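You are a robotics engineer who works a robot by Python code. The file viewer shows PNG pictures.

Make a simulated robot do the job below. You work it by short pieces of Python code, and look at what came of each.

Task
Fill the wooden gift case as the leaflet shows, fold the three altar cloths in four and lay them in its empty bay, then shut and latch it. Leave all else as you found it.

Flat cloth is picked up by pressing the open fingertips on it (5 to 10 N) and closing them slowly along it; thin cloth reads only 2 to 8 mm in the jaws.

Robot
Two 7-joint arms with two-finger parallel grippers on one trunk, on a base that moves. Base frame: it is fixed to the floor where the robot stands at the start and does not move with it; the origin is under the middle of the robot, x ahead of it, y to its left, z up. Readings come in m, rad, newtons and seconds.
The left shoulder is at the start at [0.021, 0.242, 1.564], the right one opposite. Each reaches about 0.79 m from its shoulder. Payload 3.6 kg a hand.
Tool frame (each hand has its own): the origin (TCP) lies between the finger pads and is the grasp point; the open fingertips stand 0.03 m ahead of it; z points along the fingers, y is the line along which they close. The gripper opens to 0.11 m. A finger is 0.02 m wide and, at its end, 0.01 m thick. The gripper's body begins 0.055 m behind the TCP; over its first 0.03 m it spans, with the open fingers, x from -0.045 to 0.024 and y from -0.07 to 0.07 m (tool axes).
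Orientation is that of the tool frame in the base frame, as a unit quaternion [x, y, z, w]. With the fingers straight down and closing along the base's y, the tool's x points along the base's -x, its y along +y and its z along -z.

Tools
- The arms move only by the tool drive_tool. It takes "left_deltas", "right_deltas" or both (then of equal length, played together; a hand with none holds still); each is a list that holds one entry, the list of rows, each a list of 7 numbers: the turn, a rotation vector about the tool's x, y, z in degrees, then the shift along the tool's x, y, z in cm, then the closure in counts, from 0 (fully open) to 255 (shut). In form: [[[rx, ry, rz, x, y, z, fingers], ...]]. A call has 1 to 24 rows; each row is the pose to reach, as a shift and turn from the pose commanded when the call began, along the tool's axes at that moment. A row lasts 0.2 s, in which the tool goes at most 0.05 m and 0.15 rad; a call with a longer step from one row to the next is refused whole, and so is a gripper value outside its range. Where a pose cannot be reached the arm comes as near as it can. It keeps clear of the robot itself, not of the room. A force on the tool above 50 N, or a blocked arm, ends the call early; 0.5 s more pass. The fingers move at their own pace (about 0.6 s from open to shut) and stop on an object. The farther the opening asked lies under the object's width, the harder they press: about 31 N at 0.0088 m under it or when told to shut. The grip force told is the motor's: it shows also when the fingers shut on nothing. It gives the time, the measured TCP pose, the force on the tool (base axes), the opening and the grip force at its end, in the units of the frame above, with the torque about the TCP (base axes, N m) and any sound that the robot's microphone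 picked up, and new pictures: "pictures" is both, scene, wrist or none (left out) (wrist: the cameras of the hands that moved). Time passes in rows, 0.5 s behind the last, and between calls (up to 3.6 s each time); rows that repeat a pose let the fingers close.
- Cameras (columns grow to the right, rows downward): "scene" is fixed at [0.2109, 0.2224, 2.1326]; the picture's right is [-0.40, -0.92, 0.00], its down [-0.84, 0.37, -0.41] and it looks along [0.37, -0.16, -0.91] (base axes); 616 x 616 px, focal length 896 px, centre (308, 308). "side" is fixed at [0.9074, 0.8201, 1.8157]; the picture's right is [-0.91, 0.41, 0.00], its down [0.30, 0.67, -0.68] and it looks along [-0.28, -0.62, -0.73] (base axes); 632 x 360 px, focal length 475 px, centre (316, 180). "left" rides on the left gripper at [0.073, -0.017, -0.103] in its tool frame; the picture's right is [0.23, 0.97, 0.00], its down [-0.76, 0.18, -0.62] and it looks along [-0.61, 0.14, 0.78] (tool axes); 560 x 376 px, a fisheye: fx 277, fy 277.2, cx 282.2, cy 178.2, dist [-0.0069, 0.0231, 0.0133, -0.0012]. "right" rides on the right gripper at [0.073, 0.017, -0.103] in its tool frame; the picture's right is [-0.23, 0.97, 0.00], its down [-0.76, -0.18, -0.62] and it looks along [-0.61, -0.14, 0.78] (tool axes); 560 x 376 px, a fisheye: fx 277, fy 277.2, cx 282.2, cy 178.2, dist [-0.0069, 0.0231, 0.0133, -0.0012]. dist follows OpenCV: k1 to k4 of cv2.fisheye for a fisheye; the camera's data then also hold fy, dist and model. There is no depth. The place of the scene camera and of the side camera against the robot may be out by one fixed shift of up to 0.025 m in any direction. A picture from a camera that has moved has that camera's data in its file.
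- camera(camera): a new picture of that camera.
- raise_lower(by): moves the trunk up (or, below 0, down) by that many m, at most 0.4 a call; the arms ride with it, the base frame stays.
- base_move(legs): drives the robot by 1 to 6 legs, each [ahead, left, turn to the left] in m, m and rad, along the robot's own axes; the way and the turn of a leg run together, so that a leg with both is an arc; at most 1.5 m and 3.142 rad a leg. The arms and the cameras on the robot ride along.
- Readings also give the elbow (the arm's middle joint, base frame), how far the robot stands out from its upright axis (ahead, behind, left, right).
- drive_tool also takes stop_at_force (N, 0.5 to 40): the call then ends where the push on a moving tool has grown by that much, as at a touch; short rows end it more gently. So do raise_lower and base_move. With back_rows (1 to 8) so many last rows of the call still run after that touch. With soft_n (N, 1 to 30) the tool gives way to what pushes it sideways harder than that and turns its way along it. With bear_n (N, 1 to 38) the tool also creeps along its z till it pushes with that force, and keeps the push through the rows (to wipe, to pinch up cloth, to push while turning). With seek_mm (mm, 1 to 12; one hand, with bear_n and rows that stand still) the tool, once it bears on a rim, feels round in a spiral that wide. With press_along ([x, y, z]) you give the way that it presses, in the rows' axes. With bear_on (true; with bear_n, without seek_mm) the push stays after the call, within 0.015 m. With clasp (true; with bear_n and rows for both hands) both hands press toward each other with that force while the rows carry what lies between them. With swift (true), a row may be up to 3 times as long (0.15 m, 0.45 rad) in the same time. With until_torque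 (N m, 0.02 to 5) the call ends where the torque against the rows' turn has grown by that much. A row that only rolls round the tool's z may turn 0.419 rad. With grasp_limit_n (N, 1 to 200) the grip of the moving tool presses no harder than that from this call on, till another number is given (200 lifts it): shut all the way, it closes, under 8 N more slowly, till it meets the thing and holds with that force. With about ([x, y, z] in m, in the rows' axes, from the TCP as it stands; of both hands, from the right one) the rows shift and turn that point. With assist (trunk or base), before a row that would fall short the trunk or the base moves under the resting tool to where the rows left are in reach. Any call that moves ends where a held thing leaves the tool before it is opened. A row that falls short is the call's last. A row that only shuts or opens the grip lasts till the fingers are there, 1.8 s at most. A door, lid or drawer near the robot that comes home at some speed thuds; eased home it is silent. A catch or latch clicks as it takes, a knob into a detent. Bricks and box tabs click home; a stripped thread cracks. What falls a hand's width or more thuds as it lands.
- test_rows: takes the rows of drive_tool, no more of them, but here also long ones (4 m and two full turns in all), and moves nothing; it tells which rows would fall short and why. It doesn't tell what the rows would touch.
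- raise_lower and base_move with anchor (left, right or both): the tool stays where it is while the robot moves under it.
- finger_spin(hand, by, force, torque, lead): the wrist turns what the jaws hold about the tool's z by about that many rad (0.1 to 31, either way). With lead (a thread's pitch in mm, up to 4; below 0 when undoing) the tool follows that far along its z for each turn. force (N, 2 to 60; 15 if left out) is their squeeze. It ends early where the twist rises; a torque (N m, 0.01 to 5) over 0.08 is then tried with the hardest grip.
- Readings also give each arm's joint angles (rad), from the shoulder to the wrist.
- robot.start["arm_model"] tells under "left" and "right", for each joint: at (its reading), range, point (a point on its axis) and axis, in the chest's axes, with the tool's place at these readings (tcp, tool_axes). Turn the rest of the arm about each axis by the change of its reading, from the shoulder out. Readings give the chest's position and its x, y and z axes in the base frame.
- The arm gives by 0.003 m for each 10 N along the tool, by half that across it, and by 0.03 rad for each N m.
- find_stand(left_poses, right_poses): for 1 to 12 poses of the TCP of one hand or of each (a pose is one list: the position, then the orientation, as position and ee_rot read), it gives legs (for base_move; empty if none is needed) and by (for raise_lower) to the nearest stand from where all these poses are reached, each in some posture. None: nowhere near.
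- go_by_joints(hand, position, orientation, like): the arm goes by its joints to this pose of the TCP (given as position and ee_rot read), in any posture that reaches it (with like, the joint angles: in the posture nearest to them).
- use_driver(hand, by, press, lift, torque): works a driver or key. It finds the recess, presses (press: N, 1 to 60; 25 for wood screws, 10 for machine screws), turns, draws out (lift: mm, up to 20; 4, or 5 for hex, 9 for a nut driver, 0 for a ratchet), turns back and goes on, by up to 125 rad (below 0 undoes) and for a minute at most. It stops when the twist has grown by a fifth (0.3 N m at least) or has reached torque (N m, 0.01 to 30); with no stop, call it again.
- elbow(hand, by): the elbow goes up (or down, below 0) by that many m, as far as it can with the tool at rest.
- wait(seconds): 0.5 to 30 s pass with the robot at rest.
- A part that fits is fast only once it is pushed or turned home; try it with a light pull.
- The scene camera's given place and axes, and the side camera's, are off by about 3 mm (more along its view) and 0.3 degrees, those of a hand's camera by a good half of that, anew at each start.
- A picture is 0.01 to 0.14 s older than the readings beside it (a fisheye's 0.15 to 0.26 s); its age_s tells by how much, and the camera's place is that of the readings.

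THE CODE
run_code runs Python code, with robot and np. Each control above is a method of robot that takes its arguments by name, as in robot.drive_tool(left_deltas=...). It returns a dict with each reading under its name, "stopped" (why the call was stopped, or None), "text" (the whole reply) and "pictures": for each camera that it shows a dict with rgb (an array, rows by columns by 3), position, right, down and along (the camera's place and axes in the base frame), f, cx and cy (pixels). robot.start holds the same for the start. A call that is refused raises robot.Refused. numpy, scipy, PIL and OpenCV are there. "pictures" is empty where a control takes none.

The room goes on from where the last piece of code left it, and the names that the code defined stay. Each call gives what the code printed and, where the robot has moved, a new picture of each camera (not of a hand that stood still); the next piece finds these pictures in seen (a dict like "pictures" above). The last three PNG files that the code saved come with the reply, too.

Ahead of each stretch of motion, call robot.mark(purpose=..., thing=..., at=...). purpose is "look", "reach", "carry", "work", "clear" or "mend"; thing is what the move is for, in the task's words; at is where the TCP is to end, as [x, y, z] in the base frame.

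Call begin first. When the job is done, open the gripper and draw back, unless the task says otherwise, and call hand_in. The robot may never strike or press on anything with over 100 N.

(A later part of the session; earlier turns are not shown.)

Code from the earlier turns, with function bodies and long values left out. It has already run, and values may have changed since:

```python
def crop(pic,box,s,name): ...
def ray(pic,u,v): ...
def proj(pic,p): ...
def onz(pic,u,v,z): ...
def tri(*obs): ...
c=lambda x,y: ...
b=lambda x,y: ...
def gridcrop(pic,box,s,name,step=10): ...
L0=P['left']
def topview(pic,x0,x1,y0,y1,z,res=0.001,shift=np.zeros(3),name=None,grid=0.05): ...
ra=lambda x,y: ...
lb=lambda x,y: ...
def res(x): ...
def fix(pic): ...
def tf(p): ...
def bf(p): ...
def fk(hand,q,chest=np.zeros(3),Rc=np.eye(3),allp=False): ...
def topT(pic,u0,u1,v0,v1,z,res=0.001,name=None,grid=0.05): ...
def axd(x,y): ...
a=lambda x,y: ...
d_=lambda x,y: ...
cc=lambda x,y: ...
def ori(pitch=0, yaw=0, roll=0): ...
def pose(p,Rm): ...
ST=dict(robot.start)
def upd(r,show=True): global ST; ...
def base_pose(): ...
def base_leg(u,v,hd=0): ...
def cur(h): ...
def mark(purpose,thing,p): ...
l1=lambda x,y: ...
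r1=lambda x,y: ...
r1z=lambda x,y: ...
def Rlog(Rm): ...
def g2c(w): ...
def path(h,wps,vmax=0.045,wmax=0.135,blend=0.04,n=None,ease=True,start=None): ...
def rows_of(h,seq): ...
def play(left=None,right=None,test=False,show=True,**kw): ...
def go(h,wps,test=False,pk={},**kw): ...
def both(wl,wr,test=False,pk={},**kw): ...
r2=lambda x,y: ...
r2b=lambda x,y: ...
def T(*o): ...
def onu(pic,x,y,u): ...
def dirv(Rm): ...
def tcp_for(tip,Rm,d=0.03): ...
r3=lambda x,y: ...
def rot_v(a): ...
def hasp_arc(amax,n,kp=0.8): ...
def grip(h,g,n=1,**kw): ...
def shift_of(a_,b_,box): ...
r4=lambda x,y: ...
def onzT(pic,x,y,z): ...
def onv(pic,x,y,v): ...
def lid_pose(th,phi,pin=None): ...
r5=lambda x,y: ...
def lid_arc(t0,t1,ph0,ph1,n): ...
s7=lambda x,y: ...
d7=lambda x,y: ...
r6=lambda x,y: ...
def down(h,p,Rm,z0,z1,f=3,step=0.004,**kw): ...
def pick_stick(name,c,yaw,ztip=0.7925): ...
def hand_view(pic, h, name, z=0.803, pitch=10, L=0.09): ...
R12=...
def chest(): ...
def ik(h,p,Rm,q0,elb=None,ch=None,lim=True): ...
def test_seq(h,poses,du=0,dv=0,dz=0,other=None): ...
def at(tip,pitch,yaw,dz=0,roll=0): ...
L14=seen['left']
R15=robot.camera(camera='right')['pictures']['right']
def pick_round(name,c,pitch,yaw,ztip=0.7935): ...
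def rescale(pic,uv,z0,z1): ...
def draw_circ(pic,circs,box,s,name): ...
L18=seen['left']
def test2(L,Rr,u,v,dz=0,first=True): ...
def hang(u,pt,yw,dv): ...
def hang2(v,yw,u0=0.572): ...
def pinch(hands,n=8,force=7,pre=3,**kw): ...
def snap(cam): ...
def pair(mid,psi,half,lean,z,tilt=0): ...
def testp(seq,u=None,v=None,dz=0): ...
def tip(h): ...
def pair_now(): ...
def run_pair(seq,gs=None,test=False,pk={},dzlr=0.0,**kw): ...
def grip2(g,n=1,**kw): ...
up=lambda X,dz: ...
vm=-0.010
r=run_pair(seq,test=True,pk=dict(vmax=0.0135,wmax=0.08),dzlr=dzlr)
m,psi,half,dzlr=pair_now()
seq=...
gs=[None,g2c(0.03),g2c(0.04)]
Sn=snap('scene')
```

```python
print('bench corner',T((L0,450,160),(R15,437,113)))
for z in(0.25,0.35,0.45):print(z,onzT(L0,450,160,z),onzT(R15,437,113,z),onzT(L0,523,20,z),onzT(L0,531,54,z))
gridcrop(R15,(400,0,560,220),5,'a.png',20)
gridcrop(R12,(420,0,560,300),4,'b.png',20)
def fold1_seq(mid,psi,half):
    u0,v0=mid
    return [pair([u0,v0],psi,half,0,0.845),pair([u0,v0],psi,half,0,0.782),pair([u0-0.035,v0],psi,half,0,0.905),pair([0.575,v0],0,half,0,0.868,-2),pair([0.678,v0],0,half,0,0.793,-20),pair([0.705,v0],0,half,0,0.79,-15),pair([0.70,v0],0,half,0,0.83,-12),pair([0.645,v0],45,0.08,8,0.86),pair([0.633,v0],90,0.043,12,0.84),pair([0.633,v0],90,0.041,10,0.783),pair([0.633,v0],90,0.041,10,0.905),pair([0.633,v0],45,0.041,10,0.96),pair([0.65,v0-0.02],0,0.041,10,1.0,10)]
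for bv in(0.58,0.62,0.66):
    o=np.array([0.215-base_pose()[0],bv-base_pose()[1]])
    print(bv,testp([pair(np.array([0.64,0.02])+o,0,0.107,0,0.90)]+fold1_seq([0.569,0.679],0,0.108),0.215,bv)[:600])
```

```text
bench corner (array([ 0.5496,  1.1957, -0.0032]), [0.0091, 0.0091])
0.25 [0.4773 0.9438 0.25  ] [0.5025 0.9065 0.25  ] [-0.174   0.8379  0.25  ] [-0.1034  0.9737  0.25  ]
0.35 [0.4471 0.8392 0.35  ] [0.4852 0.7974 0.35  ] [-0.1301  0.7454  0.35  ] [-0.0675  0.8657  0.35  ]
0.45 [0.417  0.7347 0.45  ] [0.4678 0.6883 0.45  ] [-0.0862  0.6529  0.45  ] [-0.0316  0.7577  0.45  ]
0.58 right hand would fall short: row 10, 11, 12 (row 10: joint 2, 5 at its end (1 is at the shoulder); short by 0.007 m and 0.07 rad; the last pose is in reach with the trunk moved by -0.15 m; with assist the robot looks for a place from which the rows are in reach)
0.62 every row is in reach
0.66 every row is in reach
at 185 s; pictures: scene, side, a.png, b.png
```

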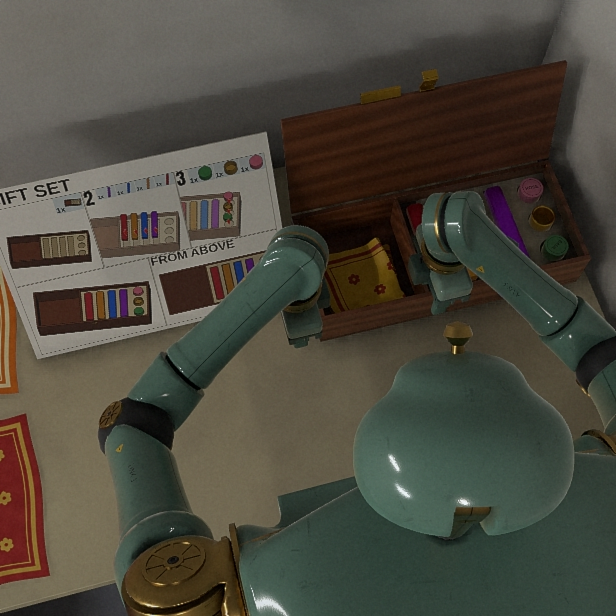

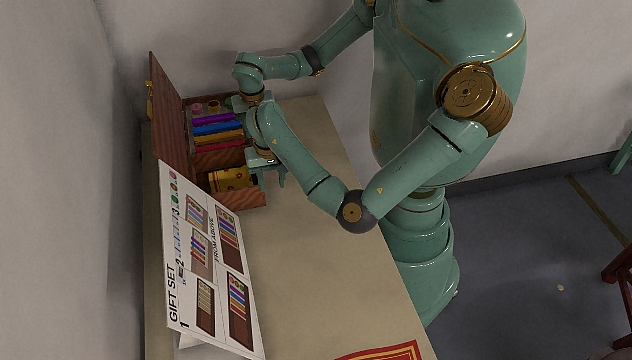

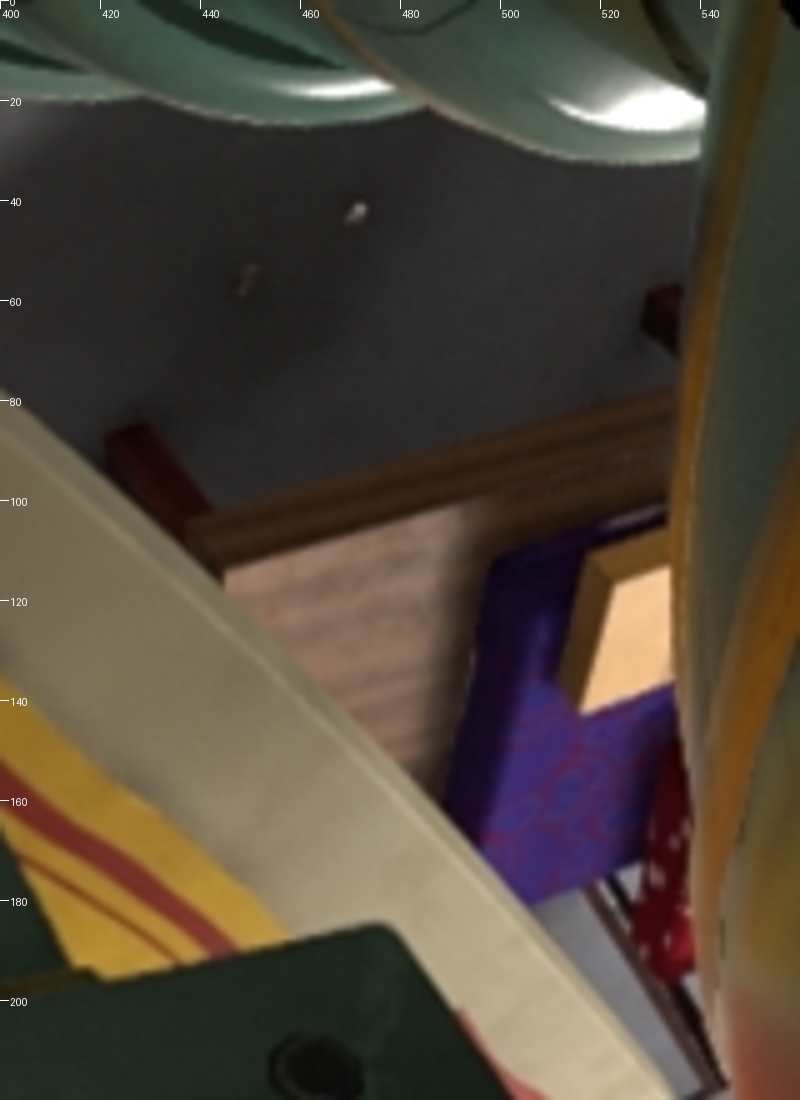

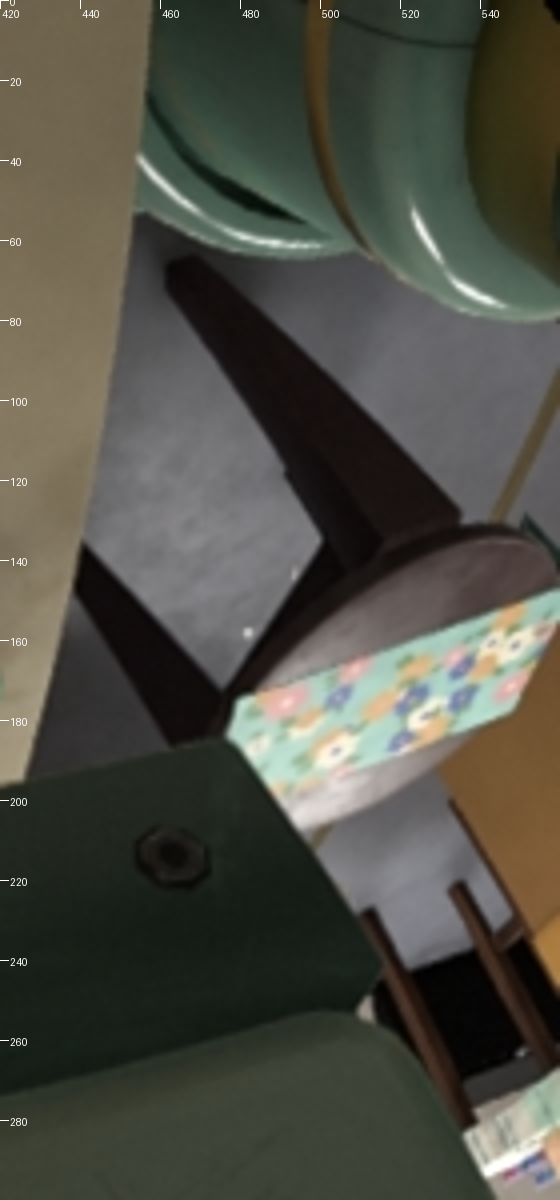

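```python
print('leg R12',onzT(R12,464,68,0),'leg L0',onzT(L0,490,42,0))
print('runner corner',T((L0,531,54),(R12,479,174)))
for z in(0.35,0.42,0.5):
    print(z,[onzT(R12,x,y,z)[:2].round(2) for x,y in[(476,176),(495,150),(515,138),(535,131),(555,135)]],[onzT(L0,x,y,z)[:2].round(2) for x,y in[(524,2),(523,25),(527,50),(540,70)]])
print('bench',T((L0,451,160),(R15,444.5,113.5)),T((L0,510,150),(R15,522,116)))
print('bench leg',onzT(R15,424,86,0),onzT(L0,436,138,0))
print('bench far corner',T((L18,443,69),(L14,476,85)))
```

```text
leg R12 [-0.1721  0.5813  0.    ] leg L0 [-0.0804  0.9639  0.    ]
runner corner (array([-0.0436,  0.7823,  0.4186]), [0.0067, 0.0067])
0.35 [array([-0.1 ,  0.88]), array([-0.15,  0.74]), array([-0.23,  0.69]), array([-0.33,  0.68]), array([-0.48,  0.72])] [array([-0.18,  0.71]), array([-0.12,  0.76]), array([-0.07,  0.84]), array([-0.05,  0.96])]
0.42 [array([-0.03,  0.78]), array([-0.07,  0.65]), array([-0.14,  0.61]), array([-0.23,  0.6 ]), array([-0.37,  0.64])] [array([-0.14,  0.65]), array([-0.09,  0.69]), array([-0.04,  0.76]), array([-0.03,  0.87])]
0.5 [array([0.05, 0.66]), array([0.02, 0.56]), array([-0.04,  0.52]), array([-0.12,  0.51]), array([-0.23,  0.55])] [array([-0.1 ,  0.58]), array([-0.05,  0.62]), array([-0.01,  0.68]), array([-0.  ,  0.78])]
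bench (array([0.4976, 1.0298, 0.1696]), [0.0027, 0.0027]) (array([0.2686, 1.0638, 0.3816]), [0.0005, 0.0005])
bench leg [0.4936 0.996  0.    ] [0.4825 1.0173 0.    ]
bench far corner (array([0.8255, 1.4094, 0.223 ]), [0.0014, 0.0014])
at 185 s; pictures: none, as the robot has not moved
```

```python
bv=0.64;o=np.array([0.235-base_pose()[0],bv-base_pose()[1]])
t=testp([pair(np.array([0.64,0.02])+o,0,0.107,0,0.90)]+fold1_seq([0.569,0.679],0,0.108),0.235,bv);print(t)
seq=[pair([0.62,0.07],0,0.108,0,0.885),pair(np.array([0.569,0.679])-o,0,0.108,0,0.845)]
r=run_pair(seq,test=True)
if 'every row' in t and 'every row' in r['text']:
    mark('reach','red altar cloth',[0.569,0.571,0.875])
    run_pair(seq,[None,g2c(0.034)],pk=dict(vmax=0.035),show=False)
    upd(robot.base_move(legs=[base_leg(0.235,bv)]));print(base_pose())
    Ra=snap('right');La=snap('left')
    topT(Ra,0.42,0.78,0.50,0.86,0.782,0.0004,'a.png',0.02);topT(La,0.42,0.78,0.50,0.86,0.782,0.0004,'b.png',0.02)
    topT(snap('scene'),0.68,0.90,-0.12,0.12,0.795,0.0003,'c.png',0.02)
```

```text
every row is in reach
every row is in reach
t 190.7 stopped: None
  left P [0.5667 0.7911 0.8754] dir [-0.  0. -1.] F [0.3 0.1 0.2] w 0.034 gf 0.0 elb [0.43 1.04 1.01] q [ 0.59  0.58 -0.96  2.13  1.63 -2.36  0.45]
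  right P [0.5681 0.5755 0.8757] dir [ 0.  0. -1.] F [-0.5  0.3 -0.4] w 0.0348 gf 0.0 elb [0.41 0.36 0.96] q [ 0.44  0.22 -0.83  2.02  2.35  2.81  1.32]
(np.float64(0.2349385738615412), np.float64(0.6434233649098431), np.float64(0.13078793936758198))
at 191 s; pictures: scene, right, left, side, a.png, b.png, c.png
```

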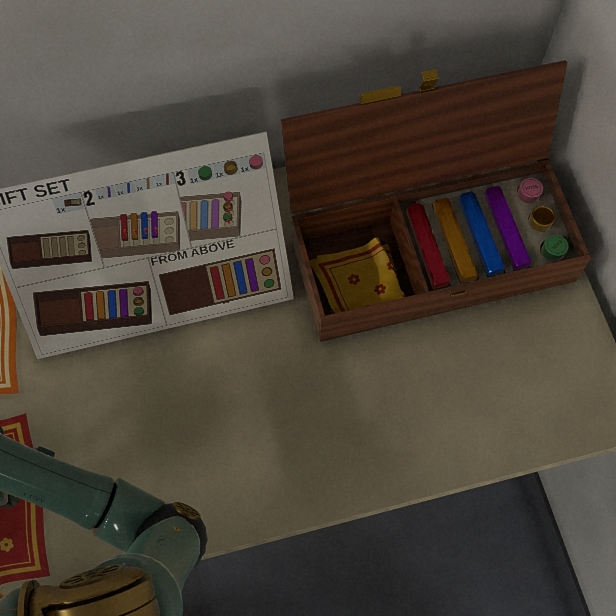

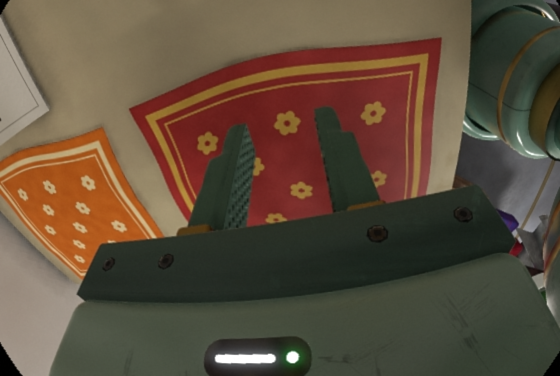

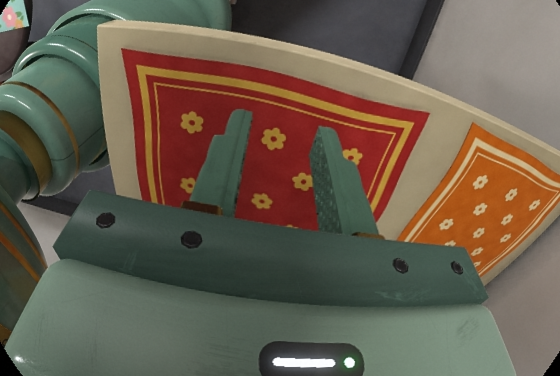

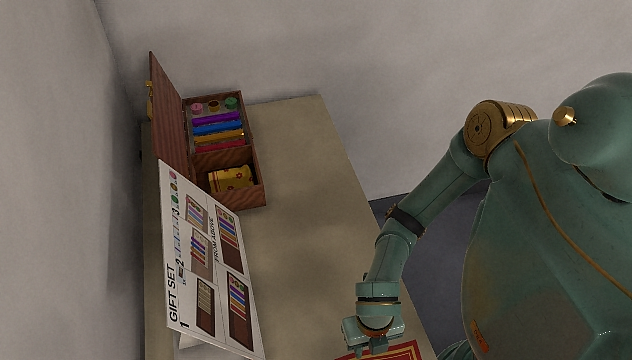

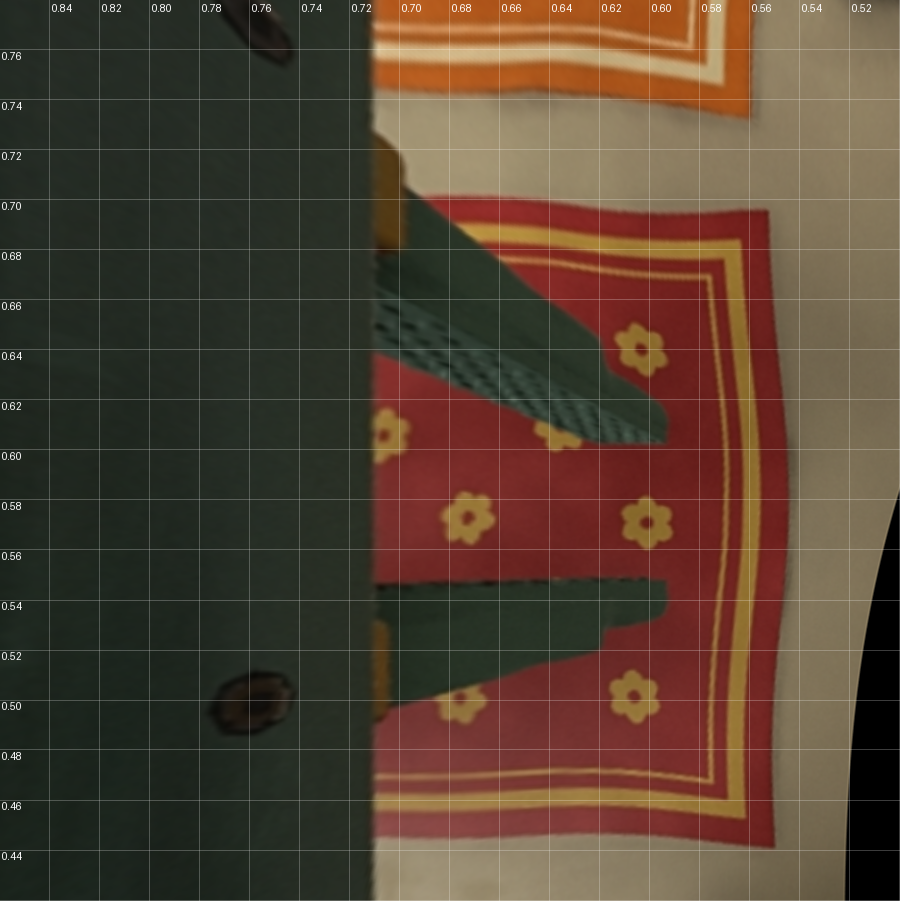

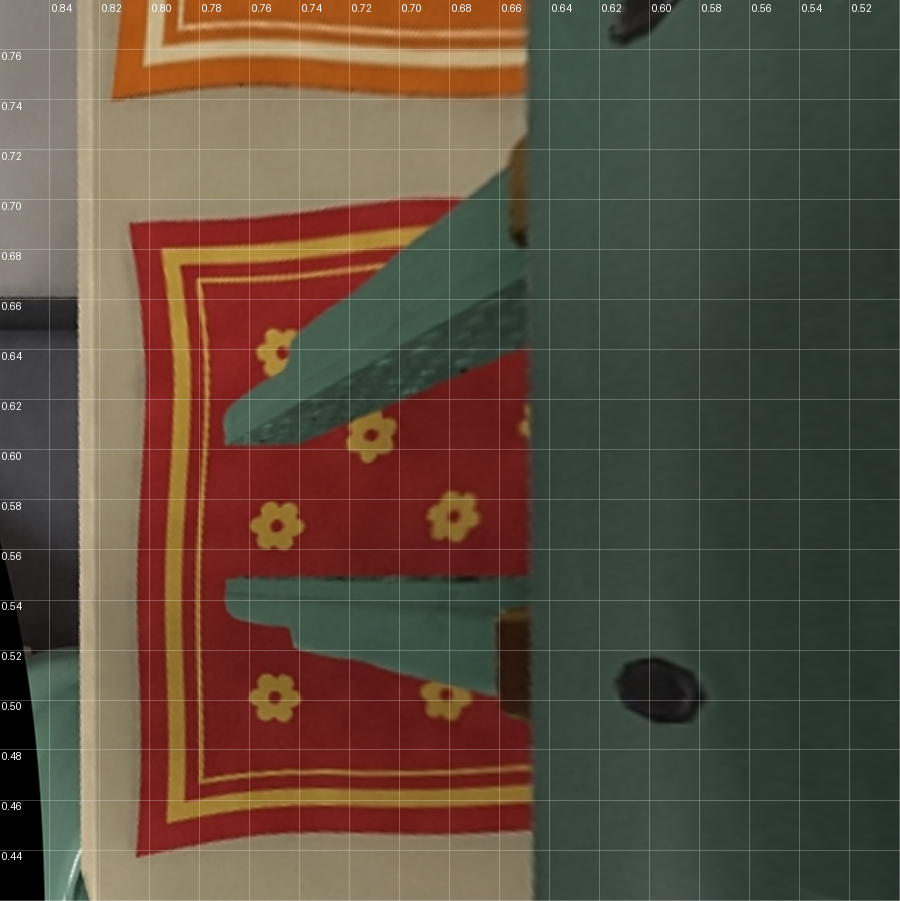

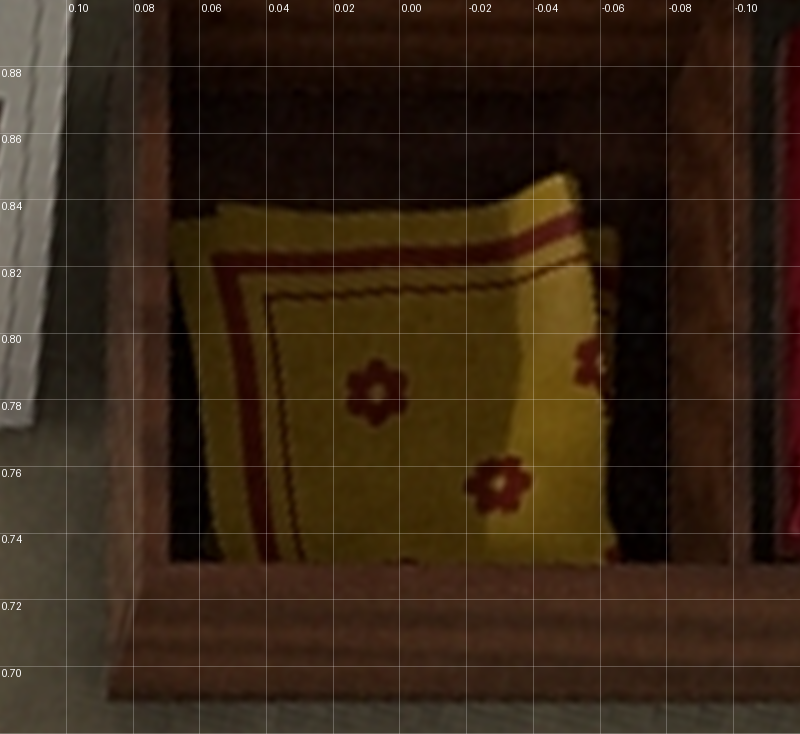

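```python
def pinch_lift(name,PLxy,PRxy,back=0.04):
    d=np.array(PLxy)-np.array(PRxy);psi=np.degrees(np.arctan2(-d[0],d[1]))
    L_=at([*PLxy,0.7865],0,psi-90);R_=at([*PRxy,0.7885],0,psi+90)
    mark('reach',name,R_[0])
    run_pair([(up(L_,0.015),up(R_,0.015)),(L_,R_)],pk=dict(vmax=0.025),show=False)
    mark('work',name,R_[0]+[-back,0,0.12])
    pinch(['left','right'],pre=2,n=7)
    if min(ST['left_grip_width'],ST['right_grip_width'])<0.0012: return False
    m,psi,half,dzlr=pair_now()
    seq=[pair(m,psi,half,0,0.825),pair(m+[-back,-0.01,0],psi/2,half,0,0.908)]
    run_pair(seq,pk=dict(vmax=0.02),dzlr=dzlr)
    return True
pinch_lift('red altar cloth',(0.567,0.783),(0.570,0.565))
```

```text
t 195.5 stopped: None
  > left joints allow a turn about the tool's z of: [3.316, -3.316]
  > right joints allow a turn about the tool's z of: [0.698, -4.712]
  left P [0.5673 0.7824 0.8112] dir [ 0.01  0.   -1.  ] F [-0.1  0.9  5.5] w 0.0024 gf 31.5 elb [0.4  1.02 0.98] q [ 0.46  0.51 -0.96  1.96  1.32 -2.13  0.2 ]
  right P [0.5696 0.5648 0.8133] dir [ 0.01  0.   -1.  ] F [-1.6 -1.6  8.8] w 0.0024 gf 30.8 elb [0.35 0.39 0.93] q [ 0.22  0.11 -0.64  1.88  2.35  2.46  1.3 ]
t 197.9 stopped: None
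  > left joints allow a turn about the tool's z of: [4.014, -2.269]
  > right joints allow a turn about the tool's z of: [1.222, -4.712]
  left P [0.5282 0.772  0.9345] dir [-0.01 -0.   -1.  ] F [ 0.1 -1.9  0. ] w 0.0024 gf 31.0 elb [0.47 1.04 1.04] q [ 0.81  0.61 -1.14  2.33  1.93 -2.47  0.85]
  right P [0.5298 0.5545 0.9358] dir [-0.01  0.   -1.  ] F [-0.4  2.1 -0.4] w 0.0024 gf 31.5 elb [0.47 0.3  1.01] q [ 0.7   0.43 -1.05  2.27  2.69  2.88  1.66]
at 198 s; pictures: scene, right, left, side
```

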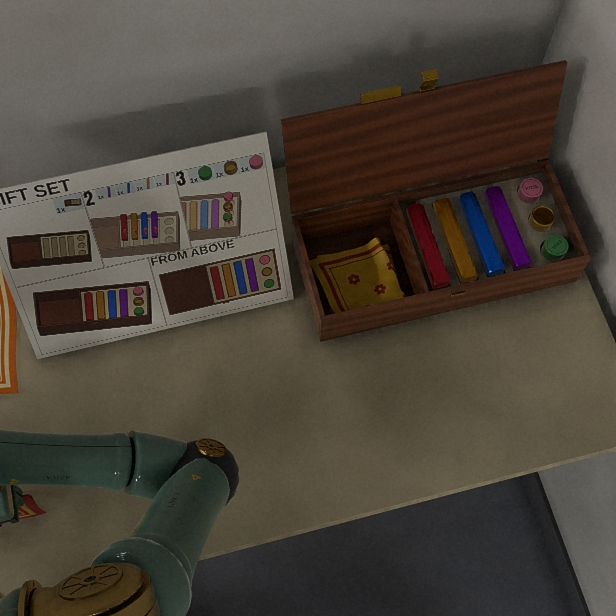

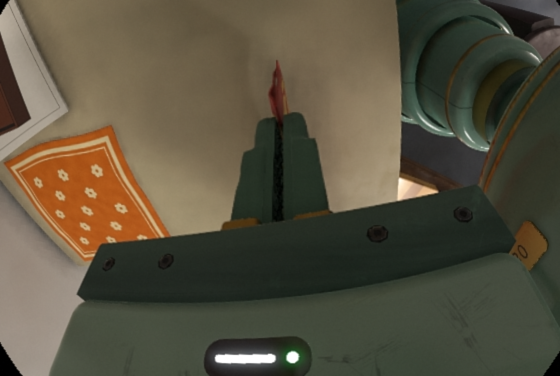

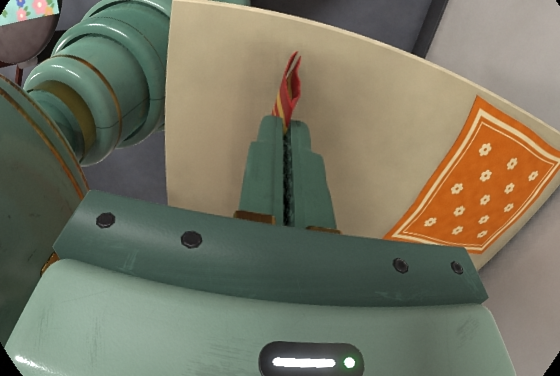

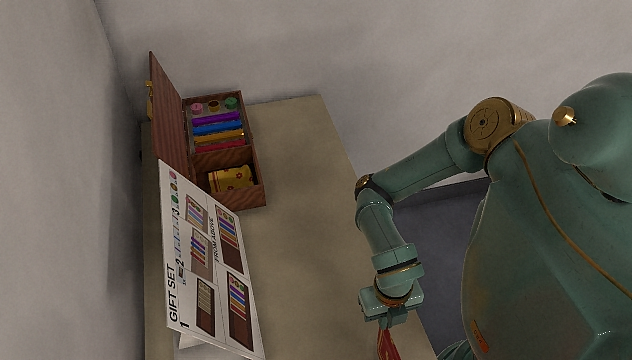

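```python
def lay_half(name,vmid,uend=0.668):
    m,psi,half,dzlr=pair_now();half-=0.001
    seq=[pair([uend-0.135,(m[1]+vmid)/2],0,half,0,0.888),pair([uend-0.105,vmid],0,half,0,0.870,-3),pair([uend-0.043,vmid],0,half,0,0.822,-17),pair([uend,vmid],0,half,0,0.797,-28)]
    C=[uend-0.045,vmid]
    seq2=[pair([uend+0.012,vmid],0,half,0,0.794,-20),pair([uend+0.032,vmid],0,half,0,0.792,-12),pair([uend+0.032,vmid],0,half,0,0.83,-10),pair([uend-0.03,vmid],45,0.08,8,0.86),pair(C,90,0.043,11,0.838)]
    t=testp(seq+seq2)
    if 'every row' not in t: print(t);return False
    mark('work',name,seq[-1][1][0])
    run_pair(seq,pk=dict(vmax=0.014),dzlr=dzlr)
    mark('clear',name,seq2[2][1][0])
    grip2(g2c(0.024),1)
    mark('reach',name,seq2[-1][1][0])
    run_pair(seq2,[None,None,g2c(0.03),g2c(0.044),None],pk=dict(vmax=0.022,blend=0.6),dzlr=dzlr*0.5)
    global Ra,La
    Ra=snap('right');La=snap('left')
    topT(Ra,C[0]-0.12,C[0]+0.12,vmid-0.17,vmid+0.17,0.784,0.0004,'a.png',0.02);topT(La,C[0]-0.12,C[0]+0.12,vmid-0.17,vmid+0.17,0.784,0.0004,'b.png',0.02)
    return True
lay_half('red altar cloth',0.65)
```

```text
t 203.8 stopped: None
  > left joints allow a turn about the tool's z of: [2.967, -3.142]
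  > right joints allow a turn about the tool's z of: [2.269, -4.014]
  left P [0.6834 0.7588 0.8224] dir [-0.47  0.   -0.88] F [-0.2 -0.5 -0.1] w 0.0024 gf 30.3 elb [0.52 0.9  1.04] q [ 0.9   0.11 -0.87  0.95  1.85 -2.43 -0.02]
  right P [0.6827 0.5418 0.8246] dir [-0.46  0.   -0.89] F [-0.4  1.  -0.9] w 0.0024 gf 31.2 elb [0.51 0.42 1.02] q [ 0.8   0.01 -0.6   0.97  2.65  2.66  1.  ]
t 204.5 stopped: None
  > left joints allow a turn about the tool's z of: [2.967, -3.142]
  > right joints allow a turn about the tool's z of: [2.269, -4.014]
  left P [0.6833 0.7593 0.8224] dir [-0.47  0.   -0.88] F [-0.4  0.5  0.1] w 0.0244 gf 0.0 elb [0.52 0.9  1.04] q [ 0.9   0.11 -0.87  0.95  1.85 -2.44 -0.02]
  right P [0.683  0.5417 0.825 ] dir [-0.46  0.   -0.89] F [-0.2  0.5 -1. ] w 0.0244 gf 0.0 elb [0.51 0.42 1.02] q [ 0.81  0.01 -0.6   0.97  2.65  2.66  1.  ]
t 208.5 stopped: None
  > left joints allow a turn about the tool's z of: [3.491, -1.047]
  > right joints allow a turn about the tool's z of: [1.222, -2.967]
  left P [0.5747 0.6498 0.8674] dir [ 0.19 -0.   -0.98] F [ 0.1 -0.1  0.1] w 0.0444 gf 0.0 elb [0.43 0.9  0.96] q [ 0.54  0.13 -1.08  1.92  1.25 -2.46  2.11]
  right P [0.6715 0.6499 0.8678] dir [-0.19 -0.01 -0.98] F [-0.4 -0.1 -0.5] w 0.0436 gf 0.0 elb [0.49 0.46 1.01] q [ 0.76 -0.12 -0.73  1.26  2.6   2.57 -0.23]
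at 209 s; pictures: scene, right, left, side, a.png, b.png
```

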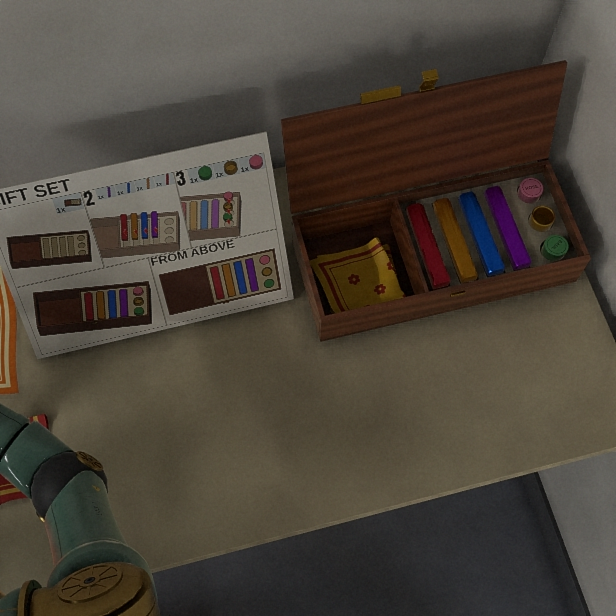

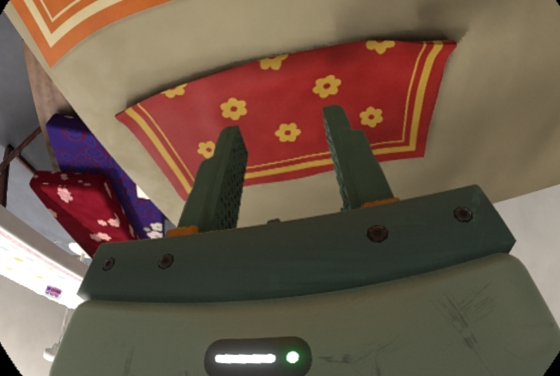

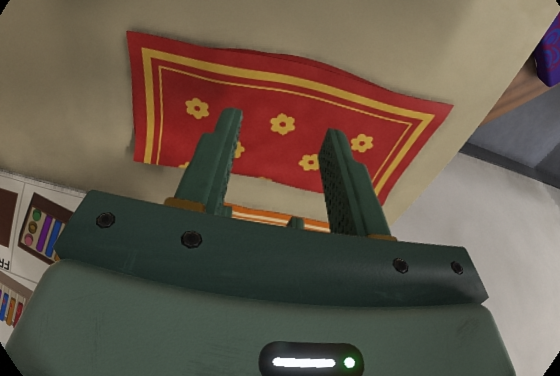

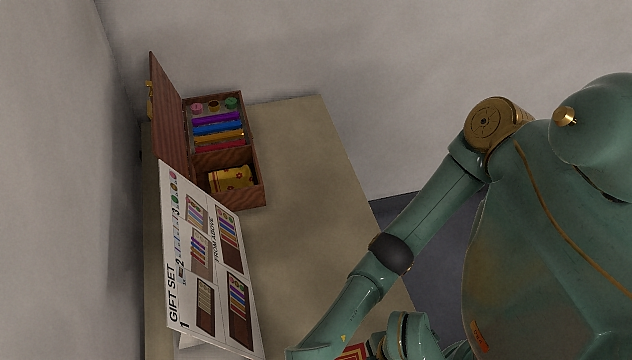

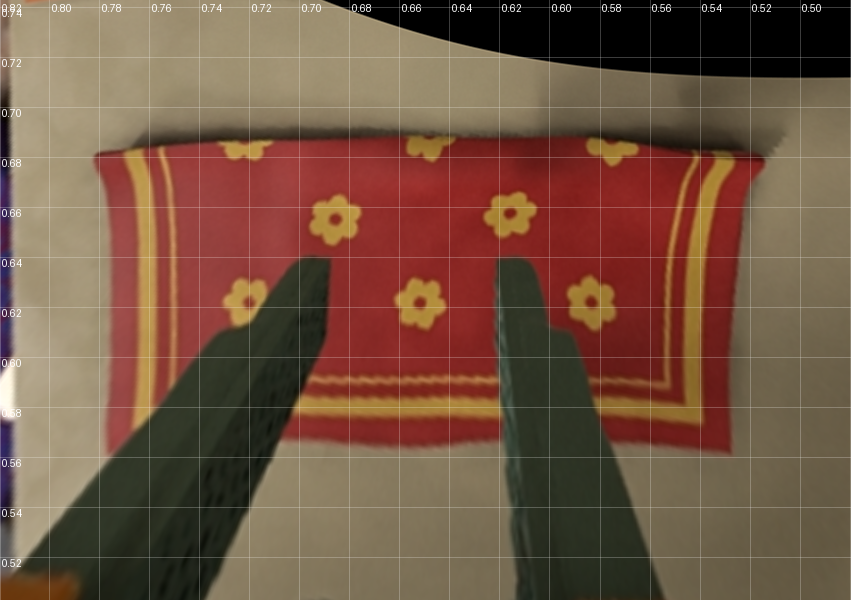

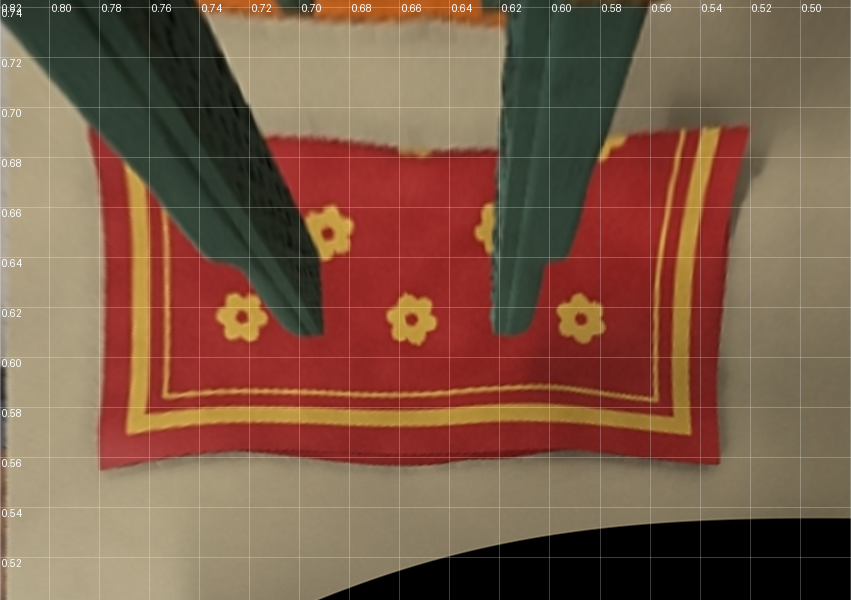

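```python
def fold2(name,PLxy,PRxy):
    d=np.array(PLxy)-np.array(PRxy);psi=np.degrees(np.arctan2(-d[0],d[1]))
    L_=at([*PLxy,0.788],10,0);R_=at([*PRxy,0.791],10,180)
    mark('reach',name,R_[0])
    run_pair([(up(L_,0.018),up(R_,0.018)),(L_,R_)],[g2c(0.044),None],pk=dict(vmax=0.025),show=False)
    mark('work',name,R_[0]+[0,-0.05,0.2])
    pinch(['left','right'],pre=2)
    gridcrop(snap('right'),(100,20,480,230),3.5,'a.png',20);gridcrop(snap('left'),(100,20,480,230),3.5,'b.png',20)
def lift2(name,dv=-0.015):
    m,psi,half,dzlr=pair_now();print(m,psi,half,dzlr)
    seq=[pair(m,90,half,10,0.83),pair(m,90,half,10,0.905),pair(m+[0,dv/3,0],60,half+0.001,10,0.95),pair(m+[0,dv*2/3,0],30,half+0.002,10,0.98,4),pair(m+[0.025,dv,0],0,half+0.002,10,1.0,12)]
    r=run_pair(seq,test=True,pk=dict(vmax=0.024),dzlr=dzlr)
    if 'every row' in r['text']:
        run_pair(seq,pk=dict(vmax=0.024),dzlr=dzlr)
        gridcrop(snap('right'),(180,0,380,170),5,'a.png',20);gridcrop(snap('left'),(180,0,380,170),5,'b.png',20)
fold2('red altar cloth',(0.581,0.655),(0.6625,0.6505))
```

```text
t 217.2 stopped: None
  > left joints allow a turn about the tool's z of: [3.665, -1.222]
  > right joints allow a turn about the tool's z of: [0.349, -2.967]
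  left P [0.5766 0.6546 0.8126] dir [ 0.18 -0.   -0.98] F [1.4 0.1 5.5] w 0.008 gf 6.4 elb [0.43 0.92 0.96] q [ 0.52  0.18 -1.14  1.79  1.03 -2.14  1.9 ]
  right P [0.6664 0.6516 0.8146] dir [-0.17  0.01 -0.99] F [-1.3  0.6  7.5] w 0.002 gf 31.1 elb [0.47 0.48 0.99] q [ 0.64 -0.19 -0.61  1.16  2.56  2.32 -0.19]
at 217 s; pictures: scene, right, left, side, a.png, b.png
```

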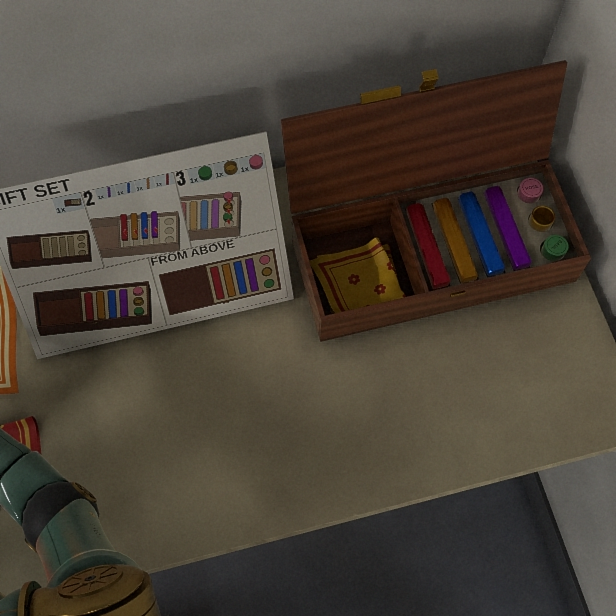

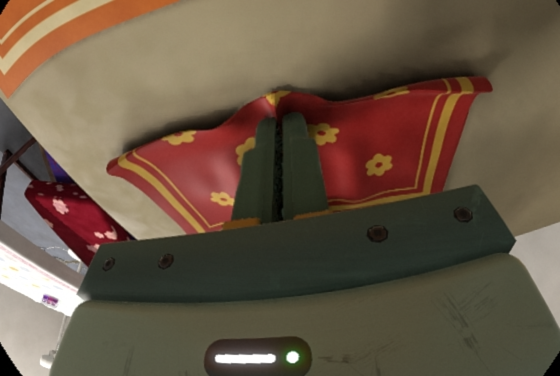

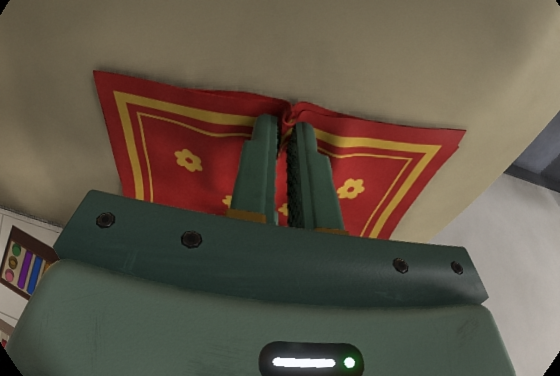

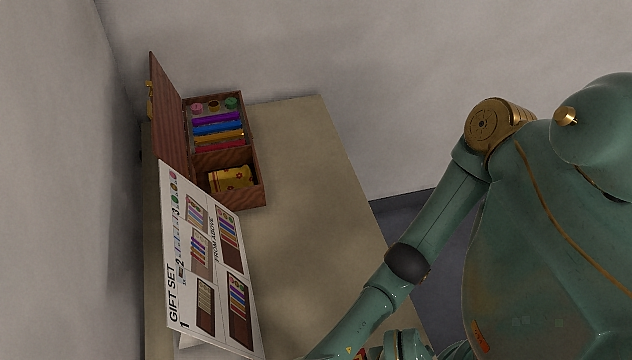

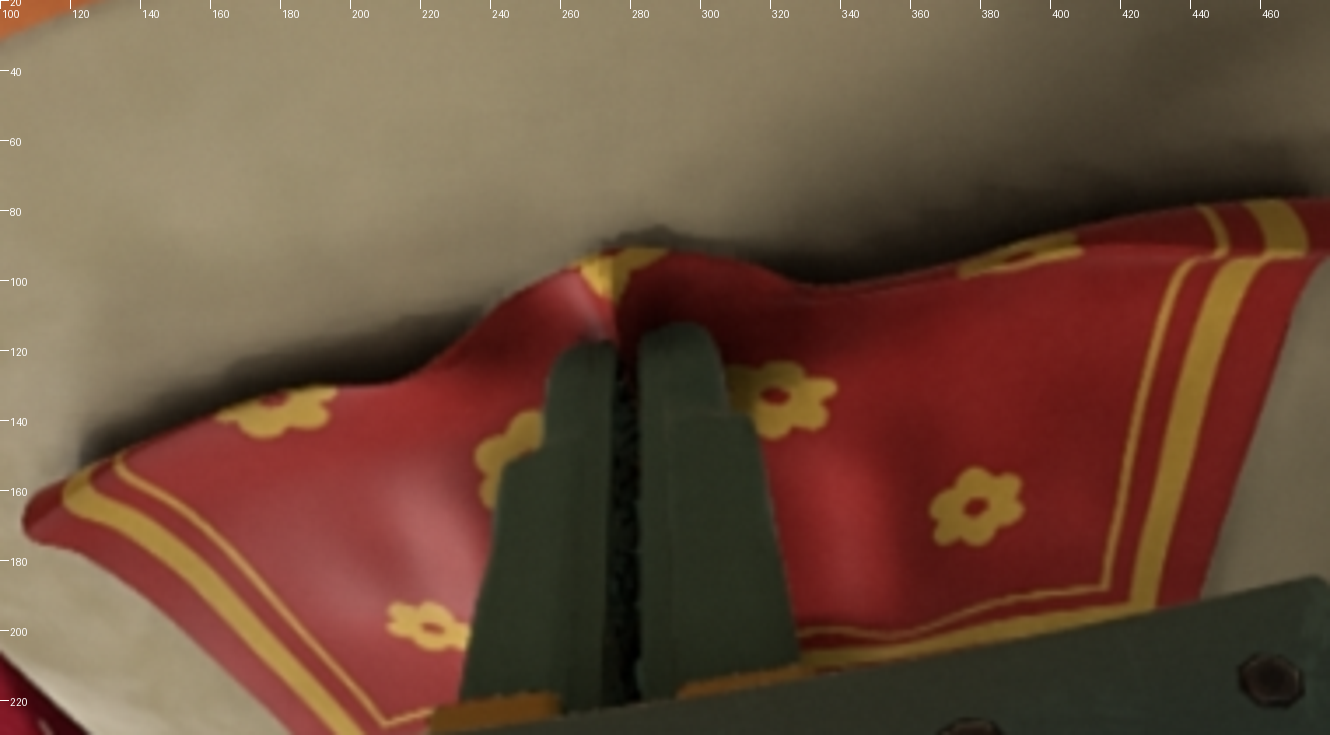

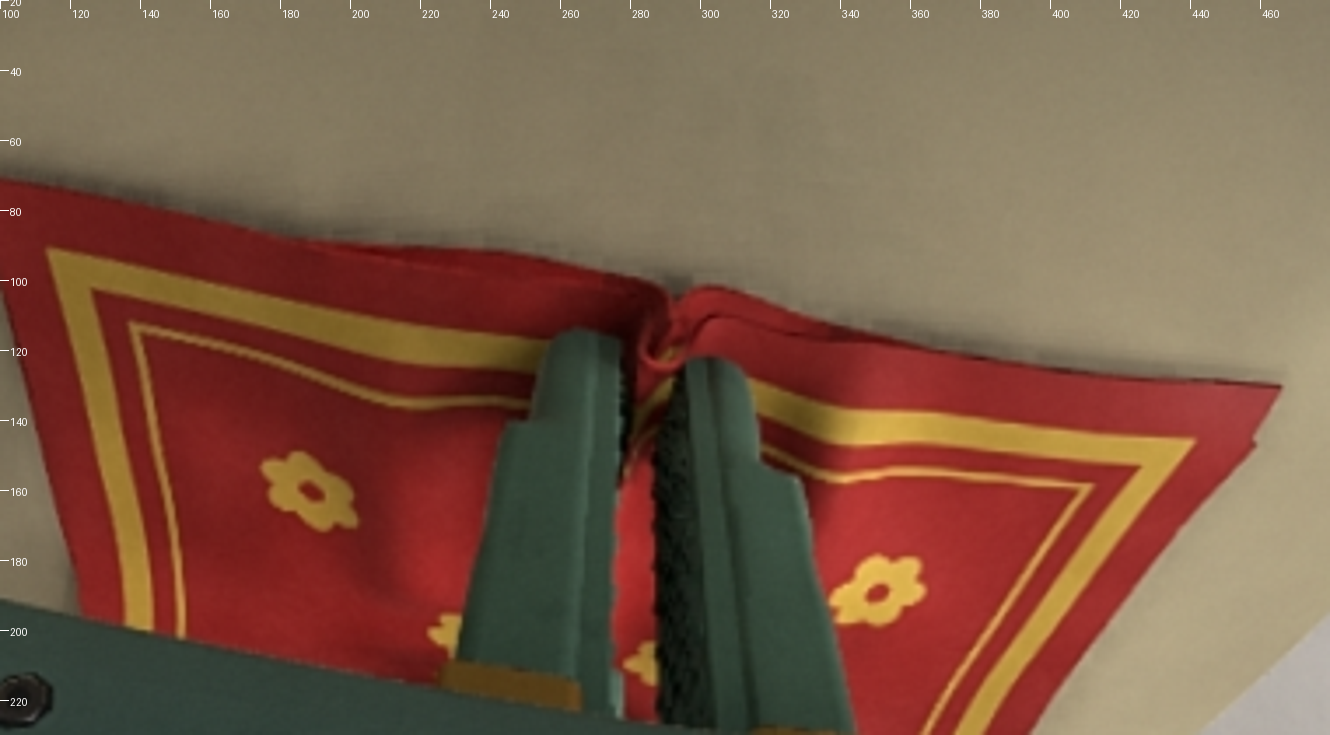

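```python
grip('left',255,2)
gridcrop(snap('left'),(200,60,380,200),6,'b.png',20)
```

```text
t 217.6 stopped: None
  > left joints allow a turn about the tool's z of: [3.665, -1.222]
  left P [0.5766 0.6546 0.8126] dir [ 0.18 -0.   -0.98] F [1.2 0.6 5.9] w 0.008 gf 6.4 elb [0.43 0.92 0.96] q [ 0.52  0.18 -1.14  1.79  1.03 -2.13  1.9 ]
  right P [0.6664 0.6516 0.8146] dir [-0.17  0.01 -0.99] F [-1.3  0.7  7.2] w 0.002 gf 30.4 elb [0.47 0.48 0.99] q [ 0.64 -0.19 -0.61  1.16  2.56  2.32 -0.19]
at 218 s; pictures: scene, side, b.png
```

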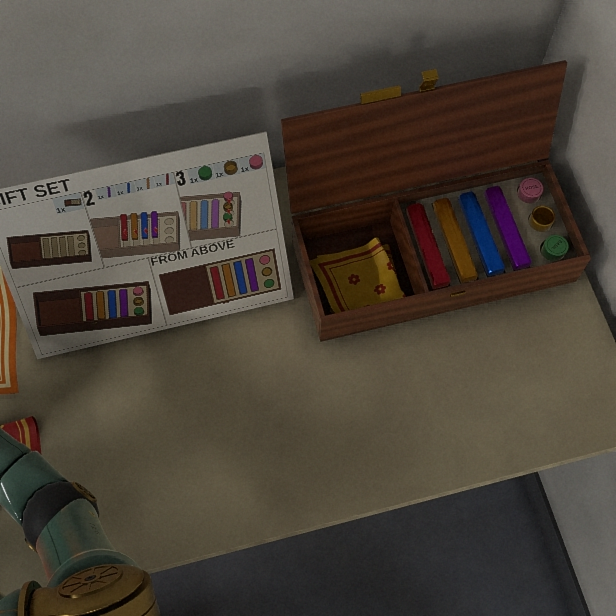

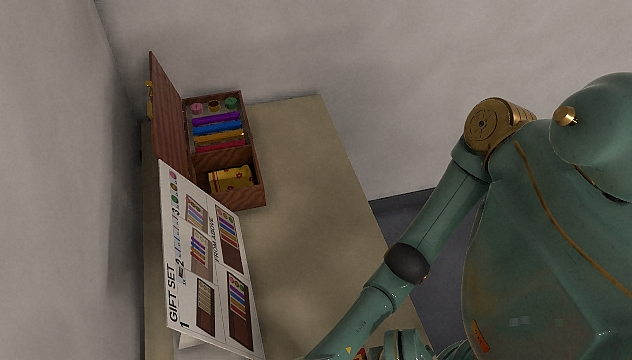

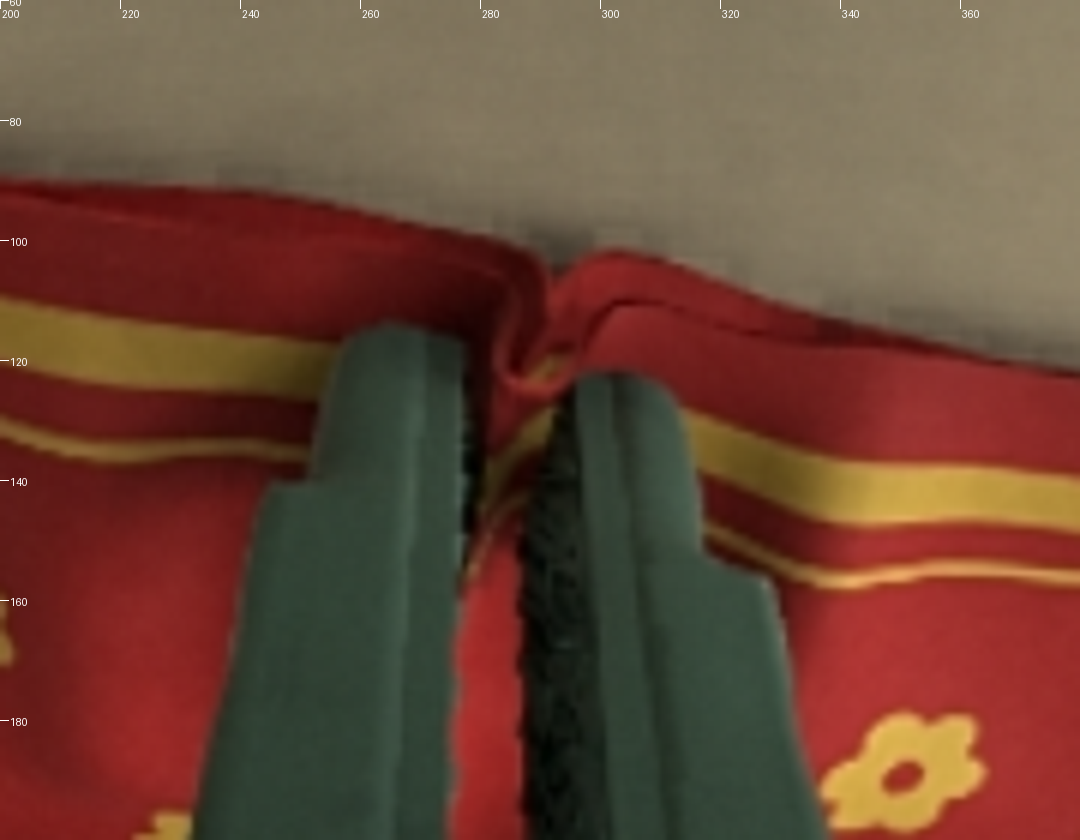

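```python
r=upd(robot.drive_tool(left_deltas=[[[0,0,0,0,0,0,243.],[0,0,0,0,0,0,255.],[0,0,0,0,0,0,255.]]],grasp_limit_n=30))
gridcrop(snap('left'),(200,60,380,200),6,'b.png',20)
```

```text
t 219.4 stopped: None
  > left joints allow a turn about the tool's z of: [3.491, -1.222]
  left P [0.5769 0.6541 0.8131] dir [ 0.18 -0.   -0.98] F [0.9 0.9 2.5] w 0.0044 gf 18.4 elb [0.43 0.92 0.96] q [ 0.52  0.18 -1.14  1.79  1.03 -2.14  1.9 ]
  right P [0.6664 0.6516 0.8146] dir [-0.17  0.01 -0.99] F [-1.5  0.8  7.4] w 0.002 gf 30.6 elb [0.47 0.48 0.99] q [ 0.64 -0.19 -0.61  1.16  2.56  2.32 -0.19]
at 219 s; pictures: scene, left, side, b.png
```

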